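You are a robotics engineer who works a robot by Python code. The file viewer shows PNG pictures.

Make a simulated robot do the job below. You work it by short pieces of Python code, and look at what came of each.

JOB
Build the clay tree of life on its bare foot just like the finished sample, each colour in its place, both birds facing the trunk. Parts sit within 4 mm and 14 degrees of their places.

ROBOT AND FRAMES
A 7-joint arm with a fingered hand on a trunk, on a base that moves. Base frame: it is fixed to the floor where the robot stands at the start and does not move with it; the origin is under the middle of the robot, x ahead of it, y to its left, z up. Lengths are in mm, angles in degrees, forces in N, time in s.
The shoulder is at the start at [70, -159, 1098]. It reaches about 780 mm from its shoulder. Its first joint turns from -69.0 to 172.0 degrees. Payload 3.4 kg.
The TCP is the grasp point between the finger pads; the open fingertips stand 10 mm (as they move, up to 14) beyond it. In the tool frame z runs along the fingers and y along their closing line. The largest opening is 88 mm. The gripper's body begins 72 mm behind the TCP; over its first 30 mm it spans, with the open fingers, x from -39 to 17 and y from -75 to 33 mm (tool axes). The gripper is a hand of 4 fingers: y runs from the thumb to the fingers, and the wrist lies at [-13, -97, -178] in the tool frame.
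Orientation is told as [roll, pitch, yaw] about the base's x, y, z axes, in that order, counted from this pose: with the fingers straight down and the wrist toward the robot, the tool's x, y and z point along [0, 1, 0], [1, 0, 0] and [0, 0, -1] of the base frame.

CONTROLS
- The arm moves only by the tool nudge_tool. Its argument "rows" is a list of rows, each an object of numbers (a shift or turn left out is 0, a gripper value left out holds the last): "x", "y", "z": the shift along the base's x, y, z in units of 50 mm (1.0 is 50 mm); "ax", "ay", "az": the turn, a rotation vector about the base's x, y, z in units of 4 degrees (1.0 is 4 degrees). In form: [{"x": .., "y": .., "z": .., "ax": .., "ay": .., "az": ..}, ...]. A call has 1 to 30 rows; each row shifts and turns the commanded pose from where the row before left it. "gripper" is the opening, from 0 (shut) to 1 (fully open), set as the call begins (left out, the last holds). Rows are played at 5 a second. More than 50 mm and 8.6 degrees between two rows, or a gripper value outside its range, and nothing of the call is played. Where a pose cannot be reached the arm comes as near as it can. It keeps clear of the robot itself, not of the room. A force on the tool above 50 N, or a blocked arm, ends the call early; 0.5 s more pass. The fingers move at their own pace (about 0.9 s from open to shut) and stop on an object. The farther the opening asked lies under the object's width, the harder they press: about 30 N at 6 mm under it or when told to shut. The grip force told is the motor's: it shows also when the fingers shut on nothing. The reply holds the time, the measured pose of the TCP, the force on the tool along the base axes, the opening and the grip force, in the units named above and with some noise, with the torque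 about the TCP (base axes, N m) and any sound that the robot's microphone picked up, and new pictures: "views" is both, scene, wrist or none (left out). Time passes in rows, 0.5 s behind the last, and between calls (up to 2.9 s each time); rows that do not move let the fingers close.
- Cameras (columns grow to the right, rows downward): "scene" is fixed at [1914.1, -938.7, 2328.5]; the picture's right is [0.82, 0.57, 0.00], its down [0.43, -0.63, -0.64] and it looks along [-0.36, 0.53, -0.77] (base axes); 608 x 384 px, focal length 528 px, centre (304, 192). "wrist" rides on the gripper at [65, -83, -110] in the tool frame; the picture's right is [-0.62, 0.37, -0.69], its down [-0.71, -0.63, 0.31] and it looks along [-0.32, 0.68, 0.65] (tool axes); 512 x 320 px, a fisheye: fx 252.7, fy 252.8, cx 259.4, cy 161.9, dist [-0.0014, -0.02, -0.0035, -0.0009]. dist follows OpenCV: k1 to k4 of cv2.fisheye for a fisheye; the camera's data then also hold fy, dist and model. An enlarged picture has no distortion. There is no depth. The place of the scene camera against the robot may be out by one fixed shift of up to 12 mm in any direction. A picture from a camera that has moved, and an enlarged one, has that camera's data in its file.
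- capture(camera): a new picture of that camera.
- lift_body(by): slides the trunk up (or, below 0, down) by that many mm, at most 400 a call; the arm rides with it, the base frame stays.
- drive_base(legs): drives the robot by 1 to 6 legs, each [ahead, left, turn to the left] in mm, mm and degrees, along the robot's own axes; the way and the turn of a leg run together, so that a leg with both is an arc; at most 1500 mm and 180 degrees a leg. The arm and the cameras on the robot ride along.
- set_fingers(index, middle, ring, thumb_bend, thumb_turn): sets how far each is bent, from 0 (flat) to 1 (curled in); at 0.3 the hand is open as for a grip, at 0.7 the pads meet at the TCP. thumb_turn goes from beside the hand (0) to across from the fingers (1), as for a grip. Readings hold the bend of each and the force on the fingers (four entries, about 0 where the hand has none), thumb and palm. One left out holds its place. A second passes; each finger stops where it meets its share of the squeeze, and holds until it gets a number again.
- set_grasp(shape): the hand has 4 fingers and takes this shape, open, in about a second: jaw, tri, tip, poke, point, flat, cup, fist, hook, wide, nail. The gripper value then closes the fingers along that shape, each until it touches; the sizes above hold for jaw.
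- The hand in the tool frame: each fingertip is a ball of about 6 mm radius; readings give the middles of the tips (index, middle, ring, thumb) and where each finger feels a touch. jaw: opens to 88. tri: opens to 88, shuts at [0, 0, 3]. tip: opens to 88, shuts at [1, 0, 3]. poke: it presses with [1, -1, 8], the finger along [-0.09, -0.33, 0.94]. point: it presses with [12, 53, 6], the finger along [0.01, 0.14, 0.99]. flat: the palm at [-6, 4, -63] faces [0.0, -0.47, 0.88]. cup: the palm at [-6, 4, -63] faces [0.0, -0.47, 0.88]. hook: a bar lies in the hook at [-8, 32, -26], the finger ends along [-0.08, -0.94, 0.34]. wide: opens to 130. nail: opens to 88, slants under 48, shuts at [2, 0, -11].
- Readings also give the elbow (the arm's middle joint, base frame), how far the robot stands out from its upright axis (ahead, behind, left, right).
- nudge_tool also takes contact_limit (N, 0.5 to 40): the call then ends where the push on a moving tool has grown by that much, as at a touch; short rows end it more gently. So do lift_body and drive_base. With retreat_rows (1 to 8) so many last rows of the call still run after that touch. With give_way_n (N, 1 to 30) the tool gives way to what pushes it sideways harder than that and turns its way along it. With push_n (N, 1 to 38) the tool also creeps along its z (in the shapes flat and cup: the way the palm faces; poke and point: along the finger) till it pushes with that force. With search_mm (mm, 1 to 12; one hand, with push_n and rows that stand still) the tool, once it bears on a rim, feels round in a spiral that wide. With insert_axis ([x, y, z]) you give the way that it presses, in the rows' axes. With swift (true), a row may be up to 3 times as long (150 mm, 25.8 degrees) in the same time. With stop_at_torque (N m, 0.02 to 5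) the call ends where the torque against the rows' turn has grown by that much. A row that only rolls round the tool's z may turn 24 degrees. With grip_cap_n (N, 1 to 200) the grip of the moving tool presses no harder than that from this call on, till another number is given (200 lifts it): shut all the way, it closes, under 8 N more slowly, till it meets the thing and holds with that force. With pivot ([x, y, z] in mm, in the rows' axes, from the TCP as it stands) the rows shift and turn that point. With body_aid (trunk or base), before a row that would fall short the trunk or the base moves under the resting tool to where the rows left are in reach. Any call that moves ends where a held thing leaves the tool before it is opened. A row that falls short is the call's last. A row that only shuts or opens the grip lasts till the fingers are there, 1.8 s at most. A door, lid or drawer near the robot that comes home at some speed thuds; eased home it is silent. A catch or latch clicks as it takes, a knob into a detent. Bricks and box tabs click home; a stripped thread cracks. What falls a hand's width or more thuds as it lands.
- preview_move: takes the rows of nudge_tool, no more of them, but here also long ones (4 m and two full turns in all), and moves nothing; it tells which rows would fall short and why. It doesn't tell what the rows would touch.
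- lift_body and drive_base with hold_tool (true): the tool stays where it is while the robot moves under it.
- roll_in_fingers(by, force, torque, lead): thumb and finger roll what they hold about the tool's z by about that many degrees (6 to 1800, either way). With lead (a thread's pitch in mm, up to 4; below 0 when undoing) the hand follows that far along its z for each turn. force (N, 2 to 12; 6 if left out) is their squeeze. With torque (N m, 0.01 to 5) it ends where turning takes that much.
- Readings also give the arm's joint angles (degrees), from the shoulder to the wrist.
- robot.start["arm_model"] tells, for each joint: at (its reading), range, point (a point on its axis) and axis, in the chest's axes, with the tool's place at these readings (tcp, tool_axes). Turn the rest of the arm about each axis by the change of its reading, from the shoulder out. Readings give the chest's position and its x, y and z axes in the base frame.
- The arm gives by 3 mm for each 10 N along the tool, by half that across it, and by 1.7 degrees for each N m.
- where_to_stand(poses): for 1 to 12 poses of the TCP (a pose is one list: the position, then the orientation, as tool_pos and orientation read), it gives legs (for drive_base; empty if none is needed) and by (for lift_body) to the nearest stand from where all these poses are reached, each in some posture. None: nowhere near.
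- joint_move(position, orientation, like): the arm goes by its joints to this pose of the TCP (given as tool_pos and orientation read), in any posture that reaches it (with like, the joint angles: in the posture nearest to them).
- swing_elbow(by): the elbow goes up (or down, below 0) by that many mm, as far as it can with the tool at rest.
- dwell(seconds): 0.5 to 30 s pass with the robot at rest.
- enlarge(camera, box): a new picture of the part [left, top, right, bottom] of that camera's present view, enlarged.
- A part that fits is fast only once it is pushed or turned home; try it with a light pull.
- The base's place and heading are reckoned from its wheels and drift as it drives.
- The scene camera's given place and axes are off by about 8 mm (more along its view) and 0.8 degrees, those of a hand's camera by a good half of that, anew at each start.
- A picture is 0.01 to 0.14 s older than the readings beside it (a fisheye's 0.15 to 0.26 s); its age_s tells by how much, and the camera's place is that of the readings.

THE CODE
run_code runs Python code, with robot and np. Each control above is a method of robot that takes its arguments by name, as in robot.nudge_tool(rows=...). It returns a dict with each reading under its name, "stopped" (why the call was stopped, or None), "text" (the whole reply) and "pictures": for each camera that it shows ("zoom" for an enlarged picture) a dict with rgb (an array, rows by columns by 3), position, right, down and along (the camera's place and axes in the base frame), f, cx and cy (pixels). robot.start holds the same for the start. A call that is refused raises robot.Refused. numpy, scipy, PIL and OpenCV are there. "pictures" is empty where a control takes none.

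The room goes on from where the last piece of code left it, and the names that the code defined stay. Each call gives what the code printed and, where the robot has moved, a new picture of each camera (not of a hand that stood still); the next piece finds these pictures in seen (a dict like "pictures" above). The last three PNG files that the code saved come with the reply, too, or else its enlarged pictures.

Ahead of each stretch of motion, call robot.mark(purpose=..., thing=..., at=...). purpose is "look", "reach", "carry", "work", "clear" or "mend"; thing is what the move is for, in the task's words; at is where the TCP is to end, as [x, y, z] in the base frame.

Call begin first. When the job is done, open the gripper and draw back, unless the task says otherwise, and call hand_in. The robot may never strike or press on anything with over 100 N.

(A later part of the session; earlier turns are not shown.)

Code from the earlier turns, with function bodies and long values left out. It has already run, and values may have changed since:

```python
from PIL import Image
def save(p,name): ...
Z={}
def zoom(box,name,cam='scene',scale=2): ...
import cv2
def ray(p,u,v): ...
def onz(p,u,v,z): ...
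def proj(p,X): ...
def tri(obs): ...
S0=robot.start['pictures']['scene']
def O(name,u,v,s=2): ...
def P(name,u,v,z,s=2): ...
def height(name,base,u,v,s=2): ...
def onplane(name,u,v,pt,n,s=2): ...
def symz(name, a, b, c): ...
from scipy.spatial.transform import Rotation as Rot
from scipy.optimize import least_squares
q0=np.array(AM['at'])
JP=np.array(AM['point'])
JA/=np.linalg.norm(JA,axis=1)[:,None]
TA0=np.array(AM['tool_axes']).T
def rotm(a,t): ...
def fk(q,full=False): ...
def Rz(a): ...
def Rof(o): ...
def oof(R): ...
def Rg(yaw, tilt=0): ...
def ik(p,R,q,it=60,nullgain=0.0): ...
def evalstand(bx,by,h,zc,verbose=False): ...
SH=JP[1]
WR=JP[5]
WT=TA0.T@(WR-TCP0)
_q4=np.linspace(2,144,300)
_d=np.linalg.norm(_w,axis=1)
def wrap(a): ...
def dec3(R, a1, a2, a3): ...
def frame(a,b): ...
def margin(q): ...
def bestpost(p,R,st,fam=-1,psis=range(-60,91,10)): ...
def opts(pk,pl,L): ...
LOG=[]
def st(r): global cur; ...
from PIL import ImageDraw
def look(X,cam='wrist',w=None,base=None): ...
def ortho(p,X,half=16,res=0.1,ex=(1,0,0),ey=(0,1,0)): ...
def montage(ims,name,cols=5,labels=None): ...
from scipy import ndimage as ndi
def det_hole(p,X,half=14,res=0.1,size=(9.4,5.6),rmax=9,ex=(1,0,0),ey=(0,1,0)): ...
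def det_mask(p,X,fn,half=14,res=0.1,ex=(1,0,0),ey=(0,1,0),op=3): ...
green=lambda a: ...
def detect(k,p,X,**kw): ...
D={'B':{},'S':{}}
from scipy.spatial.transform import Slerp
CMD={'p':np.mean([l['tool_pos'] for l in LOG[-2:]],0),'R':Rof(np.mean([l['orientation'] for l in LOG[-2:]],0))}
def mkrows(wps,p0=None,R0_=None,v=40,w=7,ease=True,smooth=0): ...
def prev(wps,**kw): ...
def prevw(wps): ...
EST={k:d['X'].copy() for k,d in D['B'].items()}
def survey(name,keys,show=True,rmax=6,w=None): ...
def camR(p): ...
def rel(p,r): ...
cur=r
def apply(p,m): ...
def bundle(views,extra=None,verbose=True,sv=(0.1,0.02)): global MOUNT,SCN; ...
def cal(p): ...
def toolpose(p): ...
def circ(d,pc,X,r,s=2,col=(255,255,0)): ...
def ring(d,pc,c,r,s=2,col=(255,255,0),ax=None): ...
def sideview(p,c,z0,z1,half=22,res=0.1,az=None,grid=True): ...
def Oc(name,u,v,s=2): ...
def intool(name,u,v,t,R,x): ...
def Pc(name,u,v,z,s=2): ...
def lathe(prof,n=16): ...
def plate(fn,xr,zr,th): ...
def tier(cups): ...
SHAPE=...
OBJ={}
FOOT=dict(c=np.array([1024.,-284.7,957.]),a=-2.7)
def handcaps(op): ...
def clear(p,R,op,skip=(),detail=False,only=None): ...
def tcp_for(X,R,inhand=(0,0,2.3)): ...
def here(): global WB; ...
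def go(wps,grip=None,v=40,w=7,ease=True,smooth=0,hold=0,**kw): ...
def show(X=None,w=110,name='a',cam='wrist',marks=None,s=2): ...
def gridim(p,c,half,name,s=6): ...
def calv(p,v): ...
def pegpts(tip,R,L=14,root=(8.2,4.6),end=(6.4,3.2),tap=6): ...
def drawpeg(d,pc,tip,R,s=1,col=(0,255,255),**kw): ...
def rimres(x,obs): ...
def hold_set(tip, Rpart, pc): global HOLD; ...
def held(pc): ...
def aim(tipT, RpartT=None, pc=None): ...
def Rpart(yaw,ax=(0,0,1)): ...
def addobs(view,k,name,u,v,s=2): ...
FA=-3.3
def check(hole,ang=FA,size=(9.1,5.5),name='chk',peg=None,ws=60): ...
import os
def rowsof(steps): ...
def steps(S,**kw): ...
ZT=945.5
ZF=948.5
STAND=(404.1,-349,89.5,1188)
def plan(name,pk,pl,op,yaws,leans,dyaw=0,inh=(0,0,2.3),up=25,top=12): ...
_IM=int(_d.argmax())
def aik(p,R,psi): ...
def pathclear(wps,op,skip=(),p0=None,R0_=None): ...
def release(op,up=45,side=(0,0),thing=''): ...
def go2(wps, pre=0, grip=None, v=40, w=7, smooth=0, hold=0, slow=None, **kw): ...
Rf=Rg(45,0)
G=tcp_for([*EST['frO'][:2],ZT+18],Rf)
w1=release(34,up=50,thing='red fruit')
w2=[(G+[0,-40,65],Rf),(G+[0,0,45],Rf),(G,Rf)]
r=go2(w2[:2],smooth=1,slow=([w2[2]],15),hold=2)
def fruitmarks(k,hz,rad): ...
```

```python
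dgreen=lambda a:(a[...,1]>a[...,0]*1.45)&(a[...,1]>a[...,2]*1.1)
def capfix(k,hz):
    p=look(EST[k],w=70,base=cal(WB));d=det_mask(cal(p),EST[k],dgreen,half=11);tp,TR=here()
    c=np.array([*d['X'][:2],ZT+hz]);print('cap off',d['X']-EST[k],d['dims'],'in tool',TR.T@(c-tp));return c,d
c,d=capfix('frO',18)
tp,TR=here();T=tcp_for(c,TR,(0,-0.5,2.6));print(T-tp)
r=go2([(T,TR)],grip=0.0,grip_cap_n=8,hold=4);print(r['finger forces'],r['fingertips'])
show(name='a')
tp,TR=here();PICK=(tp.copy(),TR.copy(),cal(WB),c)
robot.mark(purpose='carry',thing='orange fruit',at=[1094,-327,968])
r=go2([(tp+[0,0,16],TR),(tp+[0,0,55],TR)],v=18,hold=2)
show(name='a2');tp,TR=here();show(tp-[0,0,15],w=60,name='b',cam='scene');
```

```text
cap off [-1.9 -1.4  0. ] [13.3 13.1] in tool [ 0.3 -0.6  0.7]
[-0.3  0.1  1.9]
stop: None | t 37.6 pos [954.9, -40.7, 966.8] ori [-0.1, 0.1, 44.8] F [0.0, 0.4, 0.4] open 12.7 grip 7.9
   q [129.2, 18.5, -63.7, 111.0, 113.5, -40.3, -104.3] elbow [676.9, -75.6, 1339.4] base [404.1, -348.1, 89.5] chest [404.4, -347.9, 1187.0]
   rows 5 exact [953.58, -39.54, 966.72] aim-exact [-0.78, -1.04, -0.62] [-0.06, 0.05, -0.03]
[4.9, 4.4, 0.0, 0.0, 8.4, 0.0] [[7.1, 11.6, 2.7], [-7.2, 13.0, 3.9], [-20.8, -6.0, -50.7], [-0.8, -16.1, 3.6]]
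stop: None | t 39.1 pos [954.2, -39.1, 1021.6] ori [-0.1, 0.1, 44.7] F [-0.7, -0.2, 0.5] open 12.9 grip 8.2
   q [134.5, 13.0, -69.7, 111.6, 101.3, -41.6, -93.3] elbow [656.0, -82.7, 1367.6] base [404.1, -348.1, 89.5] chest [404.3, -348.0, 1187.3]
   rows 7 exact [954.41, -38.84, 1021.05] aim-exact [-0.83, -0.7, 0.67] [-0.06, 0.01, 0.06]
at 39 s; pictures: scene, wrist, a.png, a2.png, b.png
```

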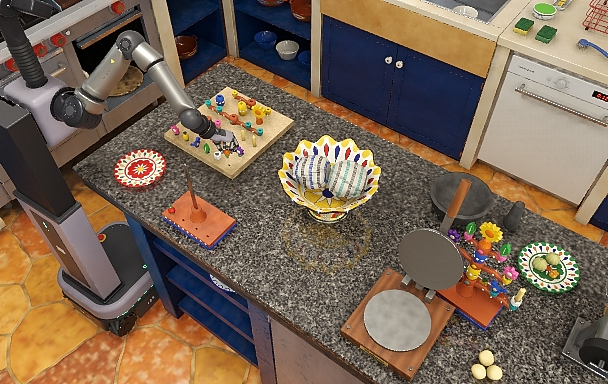

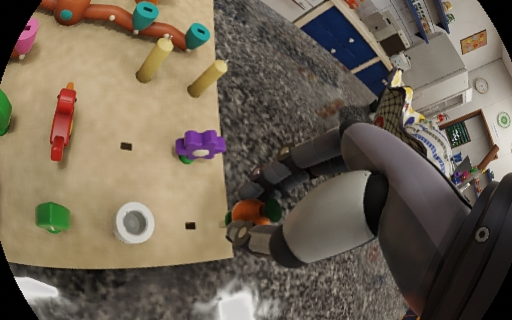

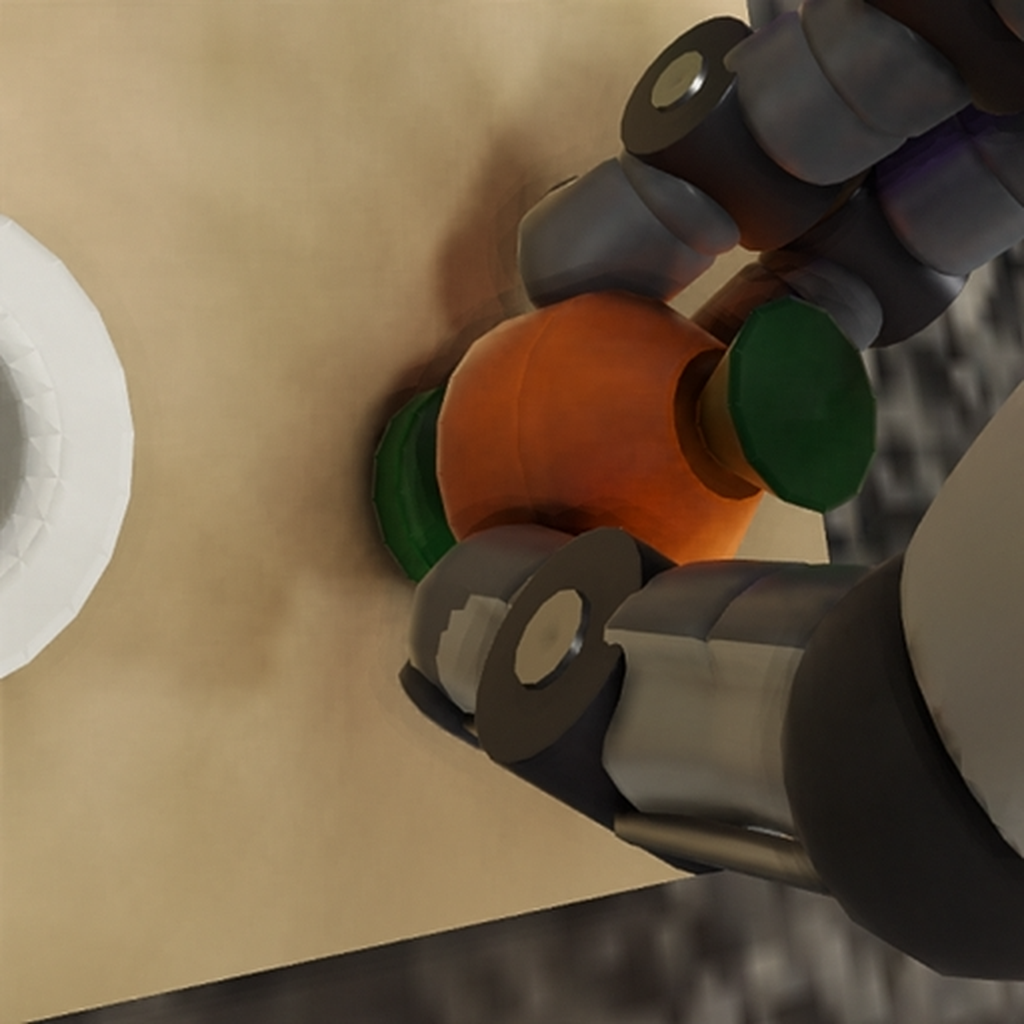

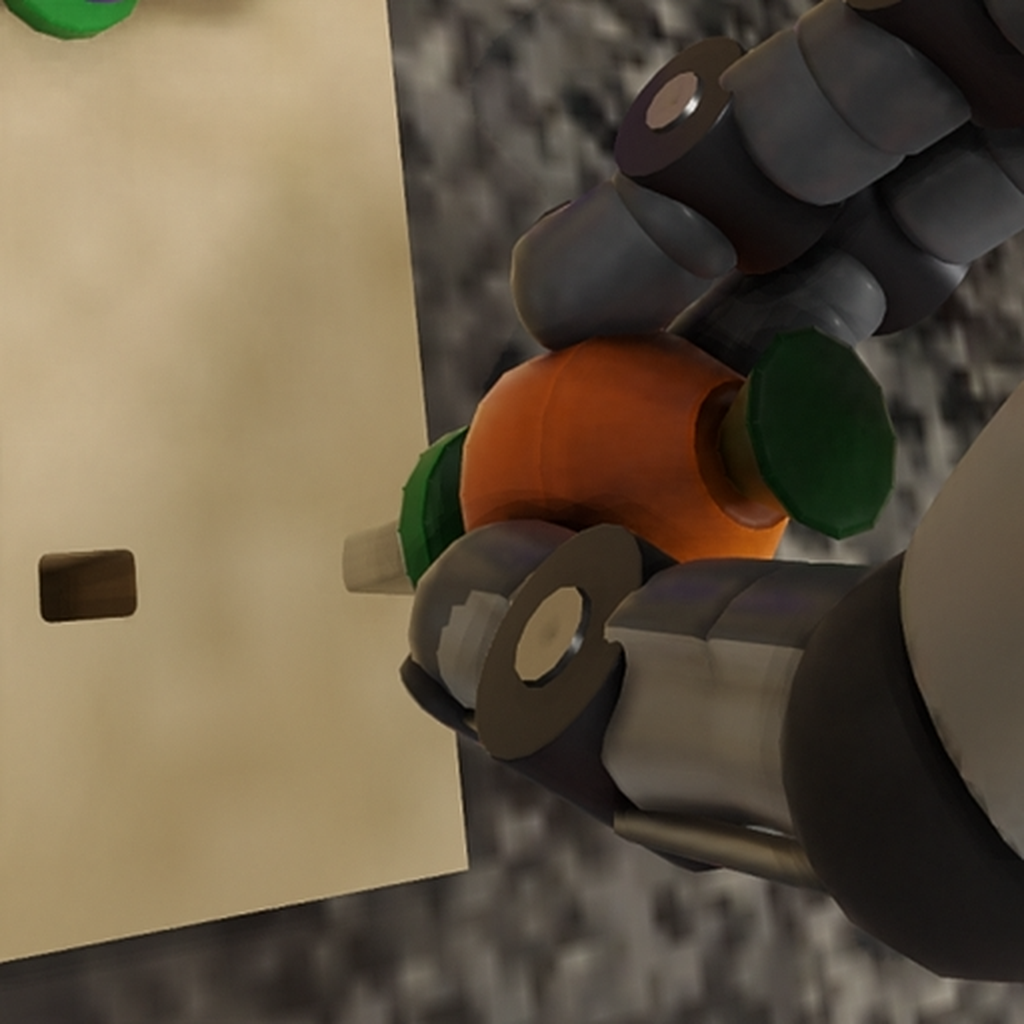

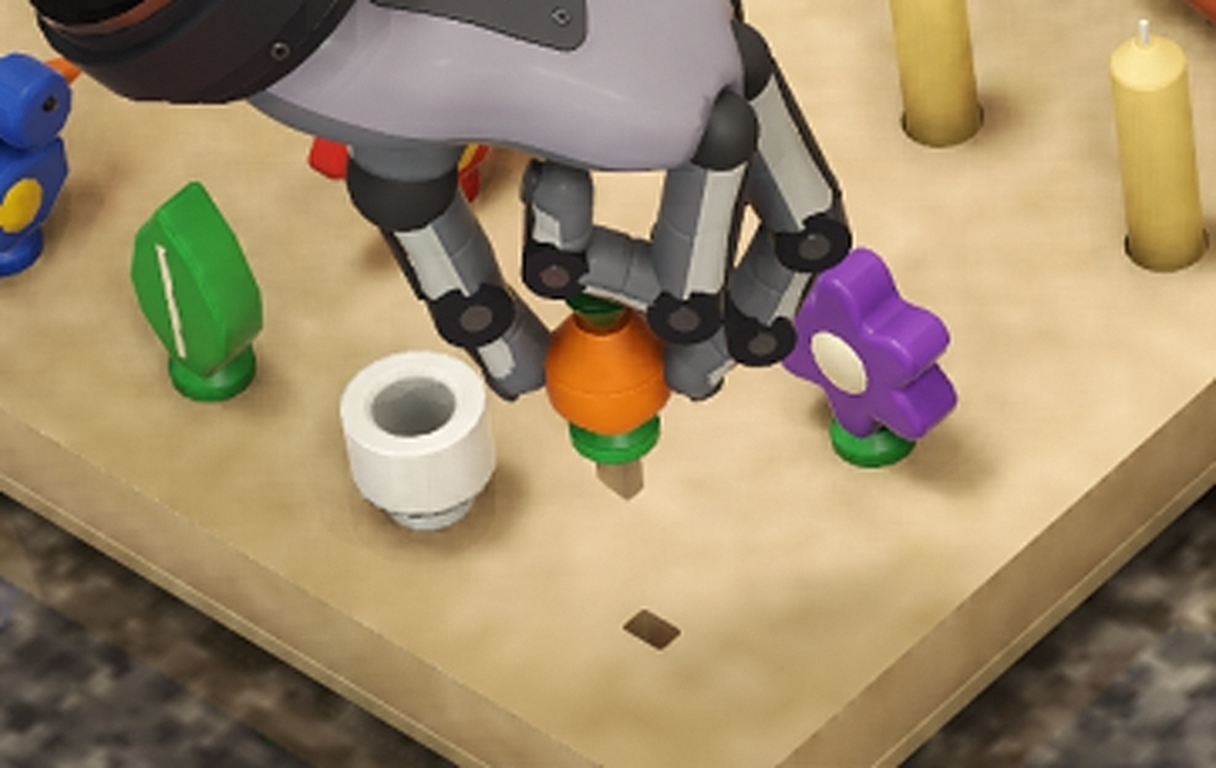

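```python
def phase(p,X,fn,n=12,half=10):
    d=det_mask(p,X,fn,half=half,res=0.05,op=5);im_=ortho(p,d['X'],half,0.05);m=ndi.binary_opening(ndi.binary_fill_holes(fn(cv2.GaussianBlur(im_.astype(np.float32),(0,0),1.5))),iterations=5)
    lab,k=ndi.label(m);m=lab==lab[m.shape[0]//2,m.shape[1]//2]
    cs,_=cv2.findContours(m.astype(np.uint8),cv2.RETR_EXTERNAL,cv2.CHAIN_APPROX_NONE);c=max(cs,key=len)[:,0,:]-(m.shape[0]-1)/2
    th=np.arctan2(-c[:,1],c[:,0]);r=np.hypot(*c.T);A=np.c_[np.ones_like(th),np.cos(th),np.sin(th),np.cos(2*th),np.sin(2*th),np.cos(3*th),np.sin(3*th),np.cos(n*th),np.sin(n*th)];w=np.linalg.lstsq(A,r,rcond=None)[0]
    return d['X'],np.degrees(np.arctan2(w[-1],w[-2]))/n,np.hypot(w[-1],w[-2])*0.05,d['dims'],d['vis']
tp,TR=here();lift=tp[2]-PICK[0][2]
a1=phase(cal(Z['a']),EST['frO'],dgreen);a2=phase(cal(Z['a2']),EST['frO']+[0,0,lift],dgreen);a0=phase(cal(D['D']['frO']['p']),EST['frO'],green)
for a in(a0,a1,a2):print(a[:4])
for k,v in[('frR','D'),('frY','C'),('frP','B')]:print(k,phase(cal(D[v][k]['p']),EST[k],green)[:3])
EST['t_frO']=np.array([*EST['frO'][:2],ZT])
def reg(k,cam,size=(9.6,6.1),rmax=5):
    p=look(EST[k],cam=cam,w=60,base=cal(WB if cam=='wrist' else S0));d=det_hole(cal(p),EST[k],size=size,rmax=rmax)
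    if d is None: print(k,cam,'not found');return None
    d['p']=p;print(k,cam,(d['X']-EST[k]).round(2).tolist(),round(d['ang'],1),d['dims']);return d
dw=reg('t_frO','wrist');ds=reg('t_frO','scene');reg('t_frR','wrist');reg('t_frR','scene')
def twoviews(c,hw=16,name='tv'):
    ims=[]
    for cam in('wrist','scene'):
        p=look(c,cam=cam,w=60,base=cal(WB if cam=='wrist' else S0));dist=np.linalg.norm(p['position']-c);half=min(190,int(hw*p['f']/dist*(1.0 if cam=='scene' else 1.15)));s=max(1,int(round(380/half)))
        q=gridim(p,c,half,name+cam[0],s);os.remove(name+cam[0]+'.png');ims.append(q['rgb'])
    Z[name+'_x']=max(i.shape[1] for i in ims);montage(ims,name,2);print('right panel starts at',Z[name+'_x'])
twoviews(tp+[1,-2,-24])
```

```text
(array([955. , -39.2, 980.6]), np.float64(-3.7940432885852857), np.float64(0.08800438535783955), array([13.7, 13.5]))
(array([954.8, -39.7, 980.6]), np.float64(-2.7946743431425993), np.float64(0.07523156244457918), array([13.5, 13.2]))
(array([ 956.5,  -41.2, 1035. ]), np.float64(-4.253058986658557), np.float64(0.09776847320923848), array([14.1, 11.7]))
frR (array([905. ,  24.4, 978.4]), np.float64(-3.718089248778449), np.float64(0.08831047797300133))
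frY (array([738.4, -24. , 985.1]), np.float64(-3.7640303058764553), np.float64(0.08145572938846102))
frP (array([687.9,  38.4, 974.5]), np.float64(-4.3802234743309585), np.float64(0.0856062200487453))
t_frO wrist [0.28, 0.7, 0.0] -3.6 [9.7 6.1]
t_frO scene [-0.14, 0.26, 0.0] -3.9 [9.6 6. ]
t_frR wrist [-0.39, 1.47, 0.0] -3.9 [9.7 6.1]
t_frR scene not found
right panel starts at 760
at 39 s; pictures: tv.png
```

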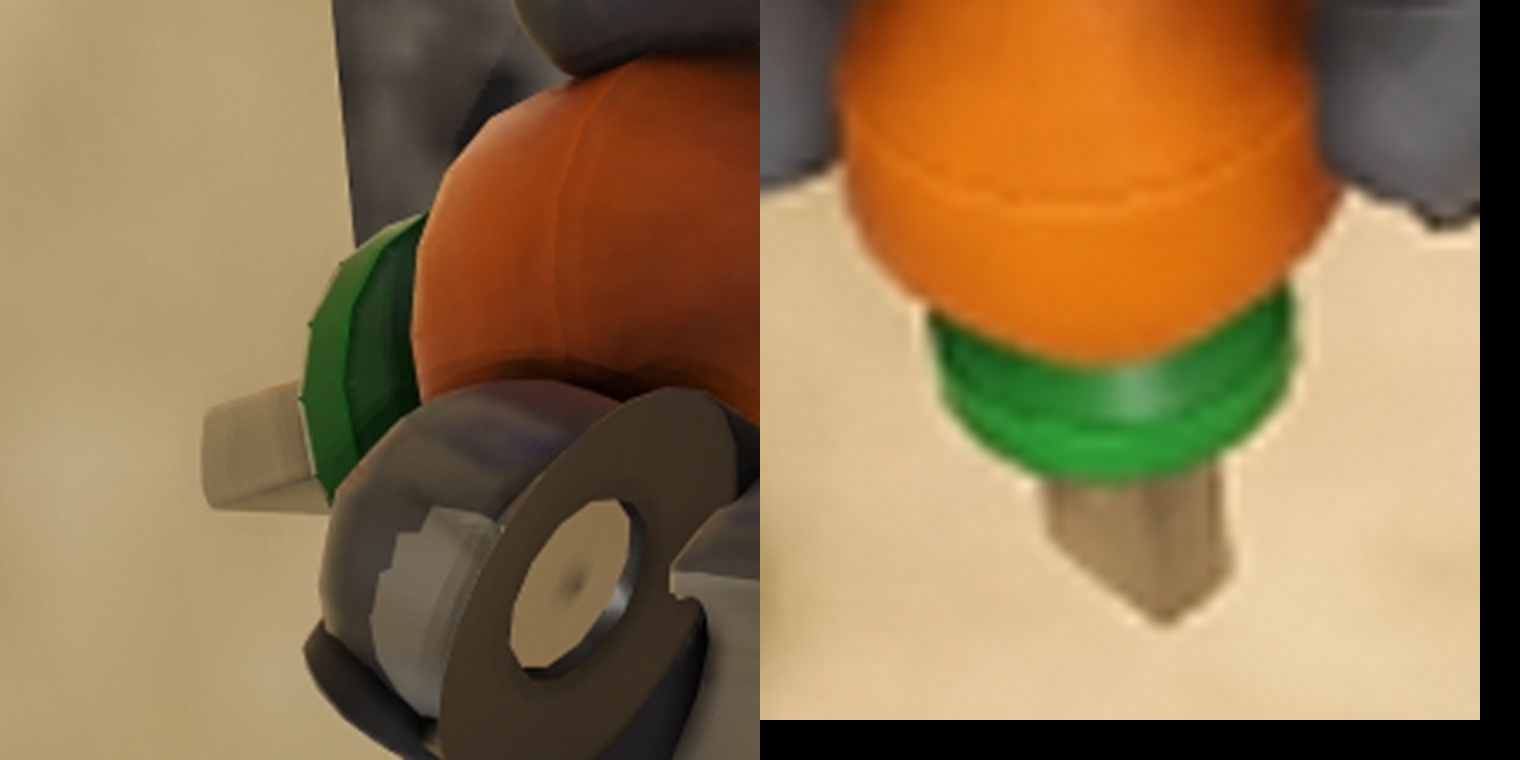

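```python
CORN=dict(SW=(-1,-1),SE=(1,-1),NE=(1,1),NW=(-1,1))
def shifted(p,off): q=dict(p);q['position']=p['position']+np.array(off);return q
def fitpeg(wc,sc,wr=(),sr=(),x0=None,yaw0=-4,woff=(0,0,0),L=12,name='tv',extra=None,tiltsd=3,zsd=1.0):
    pw=shifted(cal(Z[name+'w']),woff);ps=cal(Z[name+'s']);ox=Z[name+'_x']
    def model(x): return x[:3],Rot.from_rotvec(np.radians([x[3],x[4],0])).as_matrix()@Rz(x[5])
    def perp(p,uv,X):
        o,d=ray(p,*uv);E=X-o;return E-d*(E@d)
    def res(x):
        t,R=model(x);out=[]
        for p,C,dx in[(pw,wc,0),(ps,sc,ox)]:
            for k,(u,v) in C.items():out+=list(perp(p,(u-dx,v),t+R@[CORN[k][0]*4.0,CORN[k][1]*2.2,0])/0.2)
        c=t+R[:,2]*L
        for p,C,dx in[(pw,wr,0),(ps,sr,ox)]:
            for u,v in C:
                o,d=ray(p,u-dx,v);X=o+d*((c-o)@R[:,2])/(d@R[:,2]);out.append((np.linalg.norm(X-c)-7.85)/0.25)
        if extra:
            for p,uv,loc in extra: out+=list(perp(p,uv,t+R@np.array(loc,float))/0.25)
        out+=[x[3]/tiltsd,x[4]/tiltsd,(x[5]-yaw0)/6,(x[2]-x0[2])/zsd]
        return np.array(out)
    s=least_squares(res,np.r_[x0,0,0,yaw0]);sd=np.sqrt(np.diag(np.linalg.inv(s.jac.T@s.jac)))
    print('peg',s.x.round(2).tolist(),'sd',sd.round(2).tolist(),'rms',np.sqrt((s.fun**2).mean()).round(2),'z-z0',round(s.x[2]-x0[2],2))
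    t,R=model(s.x);hold_set(t,R,pw);return t,R
woff=ds['X']-dw['X']
pa2=shifted(cal(Z['a2']),woff)
t,Rp=fitpeg(dict(NW=(207,408),SW=(210,509)),dict(SW=(1050,535),SE=(1166,629),NE=(1233,573)),[(385,226),(339,263),(310,324),(301,398),(315,476)],[(940,385),(965,425),(1030,472),(1110,486),(1200,463),(1270,412),(1299,355)],
   x0=[956,-42,ZT-12+lift],woff=woff,extra=[(pa2,(821/2,434/2),(0,0,12+35.2))])
T,R=aim(EST['h4']+[0,0,7],Rz(FA));print(T,oof(R))
w=[(np.array([1060,-110,1045.]),R),(np.array([1115,-260,1040.]),R),(T+[5,0,35],R),(T,R)]
print(pathclear(w,20,['frO']));prevw(w)
```

```text
peg [956.43, -43.16, 987.86, -2.16, -0.01, -7.8] sd [0.11, 0.1, 0.09, 0.31, 0.41, 1.32] rms 0.74 z-z0 0.02
[1091.6 -324.2  988.8] [ 1.5 -1.4 49.2]
[(-25.6, 'foot', [1089.0, -190.0, 1042.0]), (-22.7, 'foot', [1093.0, -201.0, 1042.0])]
every row is in reach
fingertips at the last pose, as now bent (base frame): [[1092.0, -314.0, 986.0], [1105.0, -320.0, 986.0], [1105.0, -344.0, 1043.0], [1081.0, -337.0, 986.0]]
at 39 s; pictures: scene, wrist
```

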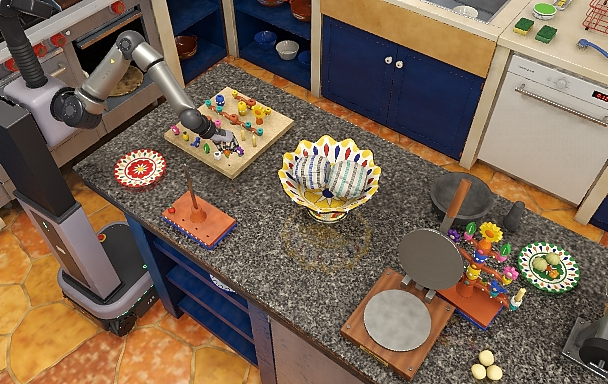

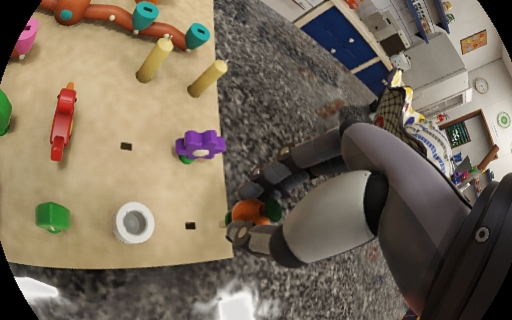

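```python
RB=Rz(89.5);CB=np.array([404.2,-348.8,1187.8])
def psi_of(q):
    x,R,pts,ax=fk(q,True);w=pts[5]-SH;n=w/np.linalg.norm(w);e=pts[3]-SH;e-=n*(e@n);up=np.array([0,0,1.])-n*n[2]
    return np.degrees(np.arctan2(n@np.cross(up,e),up@e))
prevq=None
for l in LOG[3:]:
    q=np.array(l['joint angles']);s=''
    if prevq is not None:
        qq=prevq.copy();p0,Ra=fk(prevq);p1,Rb_=fk(q);sl=Slerp([0,1],Rot.from_matrix([Ra,Rb_]))
        for a in np.linspace(0,1,12)[1:]:qq,_=ik(p0*(1-a)+p1*a,sl(a).as_matrix(),qq)
        s=round(psi_of(qq))
    print(l['tool_pos'],l['orientation'],q,'psi',round(psi_of(q)),'minnorm',s,(RB@fk(q)[0]+CB-l['tool_pos']).round(1));prevq=q
```

```text
[869.0, 38.3, 1180.7] [0.1, 0.1, 89.6] [168.9  12.4 -54.4  96.6  41.6 -51.7 -77.1] psi -2 minnorm  [-2.3  0.1  1.8]
[889.6, 26.8, 1106.3] [8.0, 0.2, 64.8] [155.9  10.7 -61.6 106.1  68.5 -44.  -78.2] psi -17 minnorm -3 [-1.7  0.8  1.9]
[902.7, 20.2, 1017.7] [14.8, 0.2, 44.6] [151.8  20.4 -56.3 112.7  95.5 -30.  -89.8] psi -13 minnorm -8 [-2.3  0.1  1.7]
[905.6, 22.7, 964.3] [-9.9, -0.2, 50.1] [ 129.5    6.8  -51.9  113.7  124.2  -25.2 -113.7] psi -34 minnorm -33 [-2.   1.3  1.9]
[906.9, 22.4, 963.7] [-9.9, -0.2, 50.1] [ 129.1    7.   -51.9  113.4  124.6  -25.3 -113.8] psi -35 minnorm -35 [-1.8  1.8  1. ]
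[906.2, 23.5, 1024.0] [-9.9, -0.2, 50.1] [ 146.1    8.7  -50.9  114.3  100.4  -13.9 -100.6] psi -21 minnorm -22 [-1.9 -0.2  2.3]
[941.7, -319.2, 1027.9] [-8.4, -0.8, 51.4] [ 151.9   34.6 -110.2  122.6   95.2  -67.  -140.3] psi -38 minnorm -25 [-0.5  1.4  1.7]
[938.0, -318.4, 978.7] [-8.4, -1.3, 51.4] [ 149.8   42.1 -104.9  123.5  104.2  -67.3 -148.8] psi -40 minnorm -36 [-1.   1.1  1.8]
[935.2, -319.3, 979.3] [-8.4, -1.3, 51.4] [ 149.8   41.9 -105.4  124.1  103.9  -67.7 -149.1] psi -40 minnorm -40 [-1.6  0.3  2.3]
[933.7, -318.6, 966.7] [-8.4, -1.3, 51.4] [ 150.2   43.7 -103.8  124.   106.1  -66.7 -151.4] psi -39 minnorm -39 [-0.3  1.   1.3]
[933.8, -318.7, 966.3] [-8.4, -1.3, 51.4] [ 150.3   43.9 -103.7  124.   106.2  -66.7 -151.6] psi -39 minnorm -39 [-0.9  1.4  0.4]
[934.2, -319.1, 1014.6] [-8.4, -1.1, 51.4] [ 148.7   36.5 -108.6  124.9   99.1  -69.5 -143.6] psi -41 minnorm -41 [-1.7  2.3  2. ]
[953.5, -40.3, 964.6] [-0.1, 0.1, 44.7] [ 129.1   18.5  -63.5  111.1  114.   -40.3 -104.6] psi -38 minnorm -29 [-1.3  1.1  3. ]
[954.9, -40.7, 966.8] [-0.1, 0.1, 44.8] [ 129.2   18.5  -63.7  111.   113.5  -40.3 -104.3] psi -38 minnorm -38 [-2.1  0.9  1.8]
[954.2, -39.1, 1021.6] [-0.1, 0.1, 44.7] [134.5  13.  -69.7 111.6 101.3 -41.6 -93.3] psi -38 minnorm -37 [-1.7 -0.3  2.1]
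at 39 s; pictures: none, as the robot has not moved
```

```python
def armclear(q,skip=()):
    pts=fk(q,True)[2]@RB.T+CB;best=(1e9,'')
    for k,(sh,c,a) in OBJ.items():
        if k in skip:continue
        X=SHAPE[sh]@Rz(a).T+c
        for A,B,r in[(pts[1],pts[3],58),(pts[3],pts[5],48)]:
            d=B-A;t=np.clip((X-A)@d/(d@d),0,1);best=min(best,(np.linalg.norm(X-A-t[:,None]*d,axis=1).min()-r,k))
    return best
def heldclear(p,R,held_,skip):
    # held_=(shape, pose in tool frame t,R)
    sh,t,Q=held_;Y=(SHAPE[sh][::2]@Q.T+t)@R.T+p;best=(1e9,'')
    from scipy.spatial import cKDTree
    tr=cKDTree(Y)
    for k,(s2,c,a) in OBJ.items():
        if k in skip:continue
        X=SHAPE[s2]@Rz(a).T+c;X=X[np.linalg.norm(X-p,axis=1)<220]
        if len(X):best=min(best,(tr.query(X)[0].min(),k))
    return best
def pathclear(wps,op,skip=(),p0=None,R0_=None,q=None,held_=None,smooth=0):
    rows,_,_=mkrows(wps,v=14,w=4,ease=False,p0=p0,R0_=R0_);p=(CMD['p'] if p0 is None else np.array(p0,float)).copy();R=CMD['R'].copy() if R0_ is None else R0_;out=[];oa=[];oh=[];mm=[]
    q=np.array(cur['joint angles']) if q is None else q
    for r in rows:
        p=p+50*np.array([r['x'],r['y'],r['z']]);R=Rot.from_rotvec(np.radians(4*np.array([r['ax'],r['ay'],r['az']]))).as_matrix()@R
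        c=clear(p,R,op,skip);out.append((float(c[0]),c[1],p.round().tolist()))
        q,e=ik(RB.T@(p-CB),RB.T@R,q,2,0.03);q,e=ik(RB.T@(p-CB),RB.T@R,q,20);c=armclear(q,skip);oa.append((round(float(c[0])),c[1],p.round().tolist()));mm.append((round(float(margin(q))),round(e,1)))
        if held_: c=heldclear(p,R,held_,skip);oh.append((round(float(c[0]),1),c[1],p.round().tolist()))
    print('hand',sorted(out)[:2],'\narm',min(oa),'margin',min(mm),'maxerr',max(e for _,e in mm),'end q',q.round(0),'psi',round(psi_of(q)))
    if oh:print('held',sorted(oh)[:2])
    global QEND;QEND=q
here()
w=[(np.array([925,-240,1035.]),R),(np.array([935,-375,1035.]),R),(np.array([1060,-378,1030.]),R),(T+[0,-10,25],R),(T,R)]
pathclear(w,16,['frO'])
```

```text
hand [(31.1, 'foot', [1092.0, -324.0, 989.0]), (36.1, 'foot', [928.0, -283.0, 1035.0])] 
arm (31, 'foot', [1092.0, -324.0, 989.0]) margin (19, np.float64(0.0)) maxerr 0.0 end q [ 144.   65. -107.   73.   98.  -75. -107.] psi -51
at 39 s; pictures: none, as the robot has not moved
```

```python
T,R=aim(EST['h4']+[0,0,6],Rz(FA))
w=[(np.array([925,-240,1035.]),R),(np.array([935,-375,1035.]),R),(np.array([1060,-378,1030.]),R),(T+[0,-8,22],R)]
r=go2(w,smooth=1,slow=([(T,R)],12),hold=3)
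PEG=dict(L=12,root=(8.0,4.4),end=(8.0,4.4),tap=5)
def check(hole,ang=FA,size=(9.1,5.5),name='tv',peg=None):
    tp,TR=here();pc=cal(WB);t,Rp=held(pc);ims=[];c=(t+hole)/2+[0,0,2]
    for cam in('wrist','scene'):
        p=look(c,cam=cam,w=60,base=pc if cam=='wrist' else cal(S0))
        dist=np.linalg.norm(p['position']-t);half=min(190,int(16*p['f']/dist*(1.0 if cam=='scene' else 1.15)));s=max(1,int(round(380/half)))
        q=gridim(p,c,half,name+cam[0],s);os.remove(name+cam[0]+'.png');a=q['rgb'].astype(float);a=(255*(a/max(np.percentile(a,99),1)).clip(0,1)**0.85).astype(np.uint8);im_=Image.fromarray(a);d=ImageDraw.Draw(im_);qc=cal(q)
        for x in pegpts(t,Rp,**(peg or PEG))[0][:4]:
            u,v=proj(qc,x);d.ellipse([u-3,v-3,u+3,v+3],outline=(0,255,255))
        for sx in(-1,1):
            for sy in(-1,1):
                u,v=proj(qc,hole+Rz(ang)@[sx*size[0]/2,sy*size[1]/2,0]);d.ellipse([u-3,v-3,u+3,v+3],outline=(255,255,0))
        ims.append(np.array(im_))
    Z[name+'_x']=max(i.shape[1] for i in ims);montage(ims,name,2);print('tip',t.round(2).tolist(),'hole-tip',(hole-t).round(2).tolist(),'part rpy',Rot.from_matrix(Rp).as_euler('xyz',degrees=True))
check(EST['h4'])
for k in('h2','h3','h4'):reg(k,'wrist',size=(9.1,5.5))
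```

```text
stop: None | t 43.2 pos [1089.7, -326.6, 988.6] ori [1.3, -1.2, 49.3] F [-0.3, 0.3, 0.4] open 13.4 grip 7.9
   q [146.9, 64.2, -108.4, 74.0, 96.3, -74.3, -108.5] elbow [825.7, -238.1, 1273.3] base [404.1, -348.1, 89.6] chest [404.8, -349.5, 1187.1]
   rows 20 exact [1090.0, -325.79, 988.04] aim-exact [1.64, 1.6, -0.2] [0.22, 0.0, -0.07]
tip [1092.64, -328.35, 954.73] hole-tip [1.64, 1.73, -6.21] part rpy [-0.2 -0.  -3.2]
h2 wrist [-1.48, -1.28, 0.0] -3.5 [9.3 5.4]
h3 wrist [-1.36, -1.29, 0.0] -2.8 [9.2 5.6]
h4 wrist [12.1, -5.31, 0.0] 107.9 [24.1 14.1]
at 43 s; pictures: scene, wrist, tv.png
```

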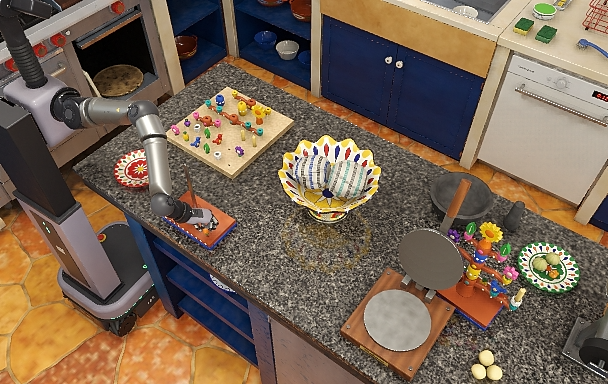

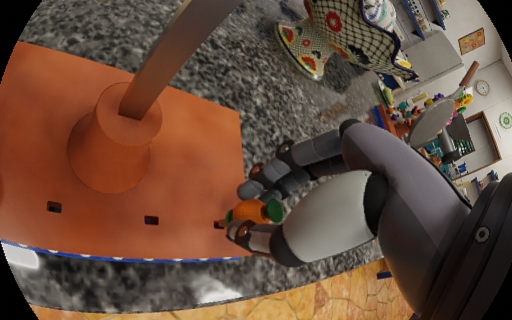

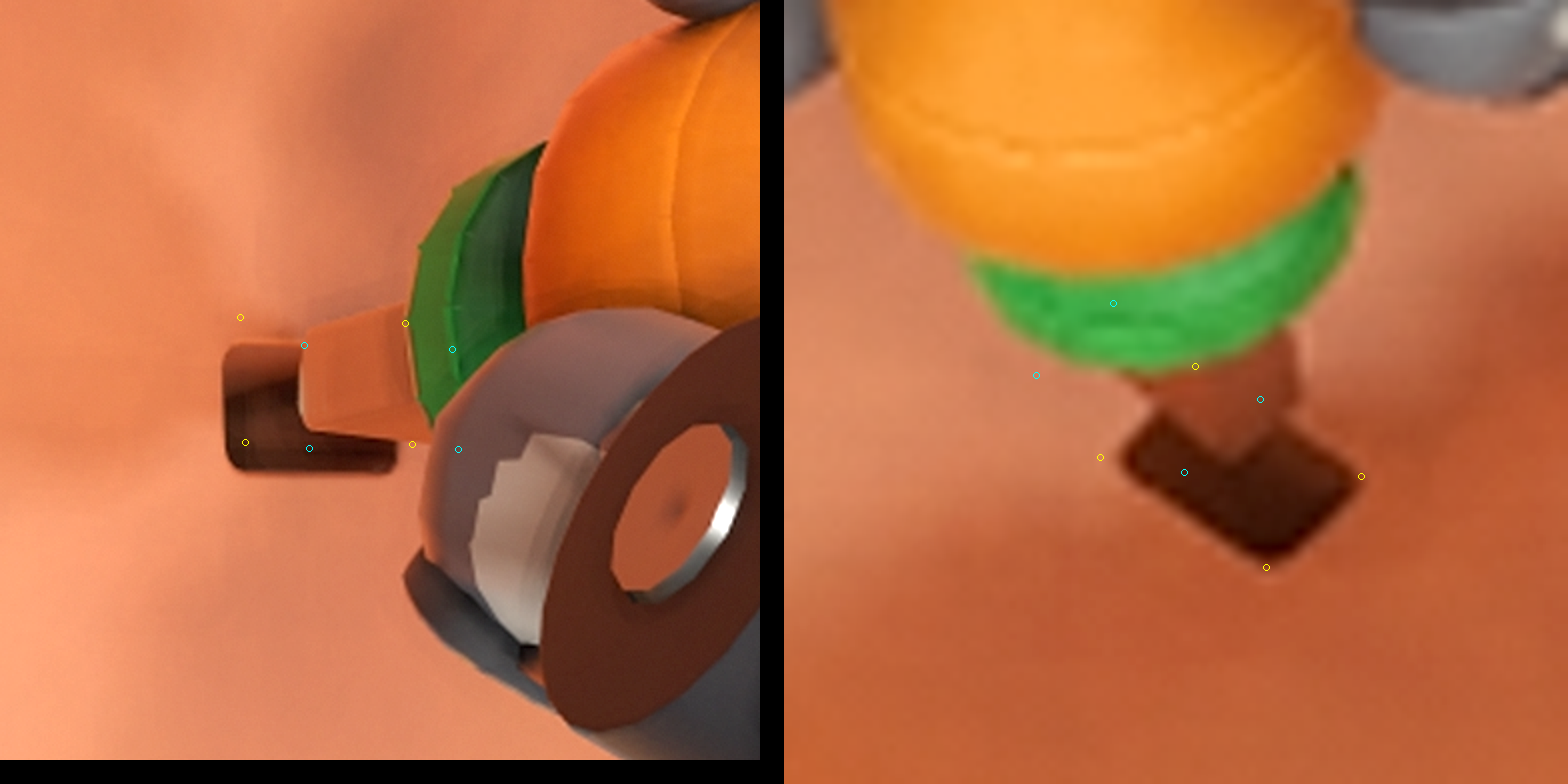

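```python
woff=np.array([1.42,1.28,0]);t0_,_=held(shifted(cal(WB),woff))
t,Rp=fitpeg(dict(NW=(308,331),SW=(311,431)),dict(SE=(1232,466),NE=(1303,397)),[(500,160),(454,187),(420,246),(409,322),(418,400)],[(968,262),(1000,320),(1070,362),(1140,373),(1230,355),(1310,300),(1360,225)],x0=t0_,yaw0=FA,woff=woff)
print('hole-tip',EST['h4']-t)
p=robot.enlarge(camera='wrist',box=[385,65,465,145])['pictures']['zoom'];Z['smp']=p
Image.fromarray(p['rgb']).resize((1280,1280),Image.LANCZOS).rotate(70,expand=False).save('smp.png')
```

```text
peg [1094.03, -326.77, 954.69, 0.62, 1.67, -7.31] sd [0.14, 0.11, 0.11, 0.56, 0.62, 1.34] rms 0.53 z-z0 -0.05
hole-tip [ 0.2  0.1 -6.2]
at 43 s; pictures: smp.png
```

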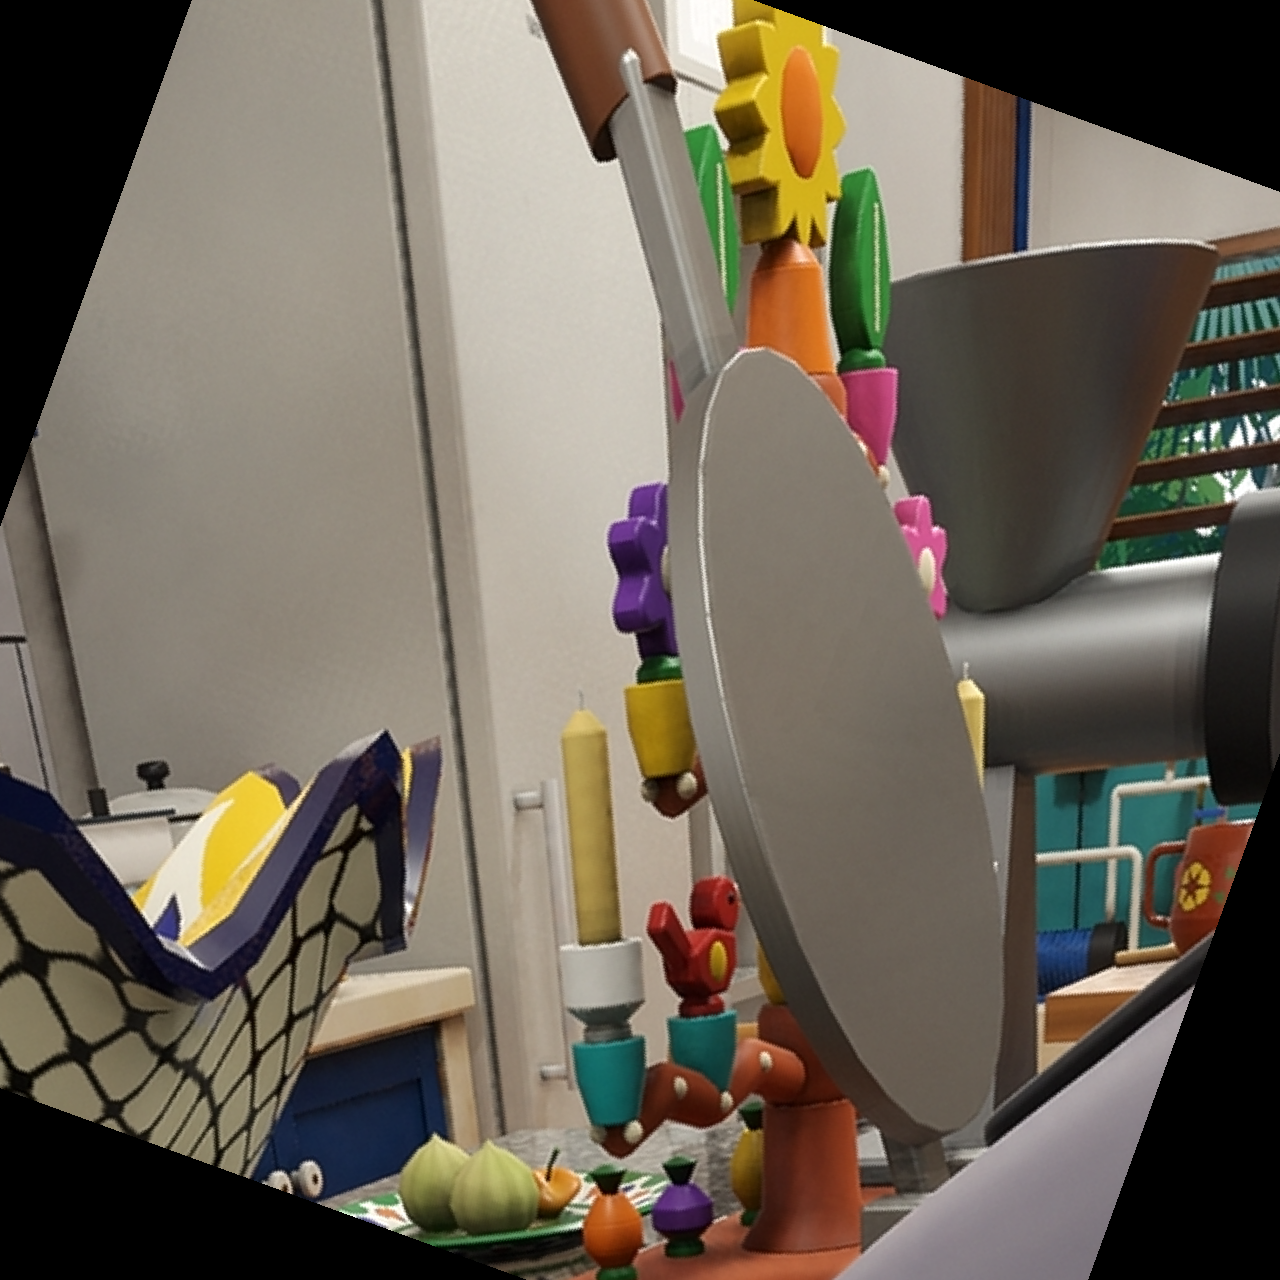

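```python
def insert(d,gap,L=12,dyaw=0,press=0.8,lim=4,tilt=(0,0),piv=None):
    # d: sideways correction, gap: height of the peg's end over the rim
    S=[];left=gap-2.5
    S.append((d[0],d[1],-max(0,min(left,2))));left-=max(0,min(left,2))
    if np.hypot(*d[:2])>0.8 or abs(dyaw)>1: S.append((0,0,0))
    while left>0.01: s=min(left,3);S.append((0,0,-s));left-=s
    rest=gap+L+press+sum(s[2] for s in S)
    for s in(1.2,1.2,1.2,1.5): S.append((0,0,-s));rest-=s
    while rest>3.2: s=min(3.5,rest-3.0);S.append((0,0,-s));rest-=s
    S+=[(0,0,-rest/2)]*2+[(0,0,0)]*2
    rows=rowsof(S);rows[0].update(az=dyaw/4,ax=tilt[0]/4,ay=tilt[1]/4)
    p0,_=here();kw={}
    if piv is not None: kw['pivot']=[float(x) for x in piv]
    r=st(robot.nudge_tool(rows=rows,contact_limit=lim,**kw));p,_=here()
    print('   asked',np.sum(S,0).round(2).tolist(),'moved',(p-p0).round(2).tolist(),'meanF',r.get('mean force'));return r
tp,TR=here()
r=insert(EST['h4']-t,6.2,dyaw=2.5,piv=t-woff-tp)
check(EST['h4'])
```

```text
stop: None | t 46.2 pos [1092.3, -326.5, 971.0] ori [1.5, -1.2, 51.6] F [-2.6, 0.0, 2.7] open 14.2 grip 8.6
   q [147.5, 67.2, -107.2, 70.9, 95.9, -73.9, -110.1] elbow [833.2, -244.1, 1261.5] base [404.1, -348.1, 89.5] chest [403.3, -349.3, 1187.6]
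   asked [0.25, 0.15, -19.0] moved [2.15, 0.82, -17.75] meanF [-1.64, -0.38, 2.37]
tip [1094.76, -327.07, 936.93] hole-tip [-0.48, 0.44, 11.59] part rpy [ 0.5  1.9 -4.9]
at 46 s; pictures: scene, wrist, tv.png
```

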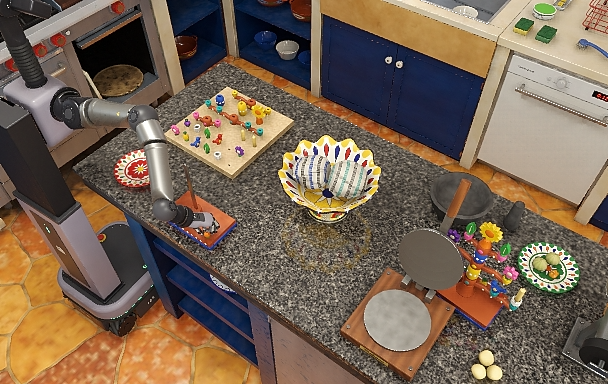

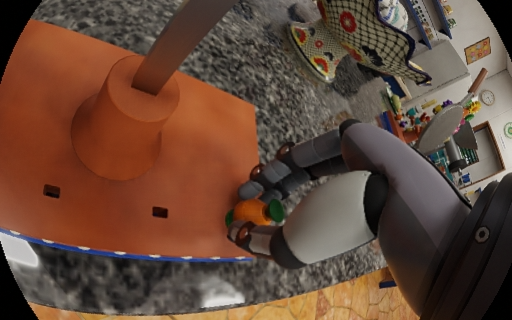

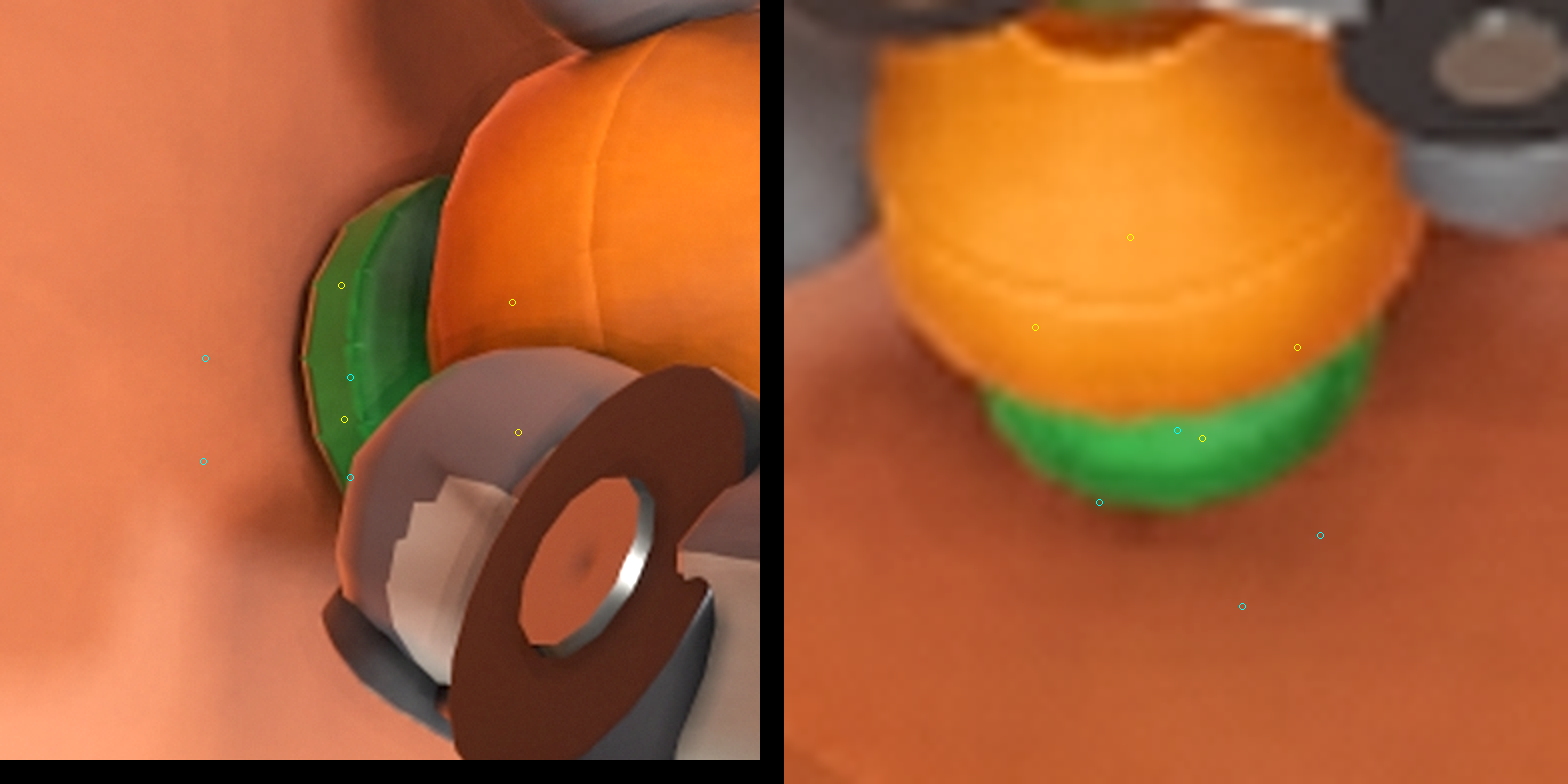

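```python
OBJ['frO']=('fruit',EST['h4'].copy(),0)
EST['frY']=np.array([738.4,-24.4,985.0])
Rf=Rg(-55,0);G=tcp_for([*EST['frY'][:2],ZT+21],Rf,(-0.5,-0.5,2.6))
tp,TR=here()
w1=[(tp+[0,0,20],TR),(tp+[0,-15,45],TR),(np.array([1060,-385,1030.]),TR)]
w2=[(np.array([935,-385,1040.]),Rg(40)),(np.array([880,-250,1060.]),Rg(0)),(np.array([790,-90,1050.]),Rg(-45)),(G+[0,0,52],Rf)]
pathclear(w1+w2+[(G,Rf)],34,['frY','tray']);prevw(w1+w2+[(G,Rf)])
```

```text
hand [(8.8, 'frO', [1092.0, -325.0, 984.0]), (9.0, 'frO', [1092.0, -329.0, 997.0])] 
arm (32, 'foot', [1092.0, -325.0, 984.0]) margin (0, np.float64(0.1)) maxerr 51.9 end q [  38.  -23. -141.  117.   88. -115.   64.] psi -141
would fall short: row 5, 6, 7, 8 (row 5: joint 4 at its end (1 is at the shoulder); short by 16.0 mm and 4.0 degrees; another posture of the arm reaches the last pose; with body_aid the robot looks for a place from which the rows are in reach)
fingertips at the last pose, as now bent (base frame): [[749.0, -28.0, 965.0], [740.0, -41.0, 965.0], [719.0, -34.0, 1023.0], [729.0, -13.0, 966.0]]
at 46 s; pictures: scene, wrist
```

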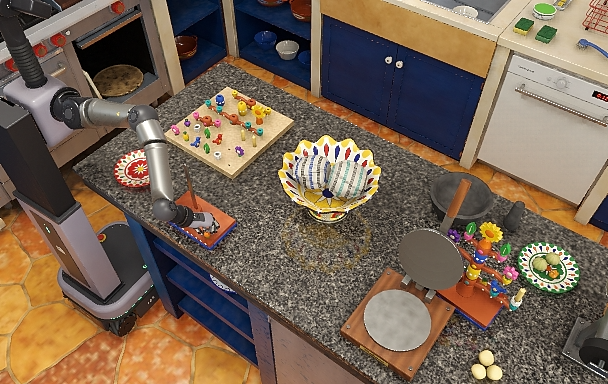

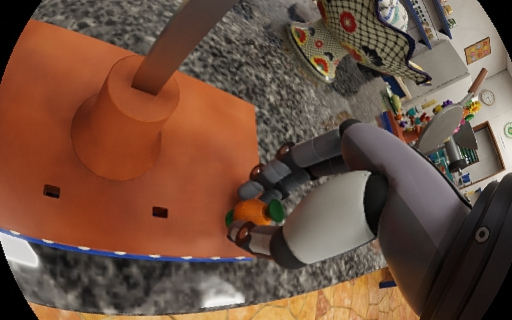

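```python
w2=[(np.array([945,-380,1040.]),Rg(45)),(np.array([930,-230,1055.]),Rg(25)),(np.array([890,-80,1055.]),Rg(-15)),(np.array([790,-30,1040.]),Rg(-50)),(G+[0,0,52],Rf)]
pathclear(w1+w2+[(G,Rf)],34,['frY','tray']);prevw(w1+w2+[(G,Rf)])
```

```text
hand [(8.8, 'frO', [1092.0, -325.0, 984.0]), (9.0, 'frO', [1092.0, -329.0, 997.0])] 
arm (32, 'foot', [1092.0, -325.0, 984.0]) margin (0, np.float64(0.3)) maxerr 68.0 end q [  38.  -23. -141.  117.   88. -115.   64.] psi -141
would fall short: row 7, 8, 9 (row 7: the arm would meet the robot's body; short by 45.0 mm and 14.0 degrees; another posture of the arm reaches the last pose; with body_aid the robot looks for a place from which the rows are in reach)
fingertips at the last pose, as now bent (base frame): [[749.0, -28.0, 965.0], [740.0, -41.0, 965.0], [719.0, -34.0, 1023.0], [729.0, -13.0, 966.0]]
at 46 s; pictures: scene, wrist
```

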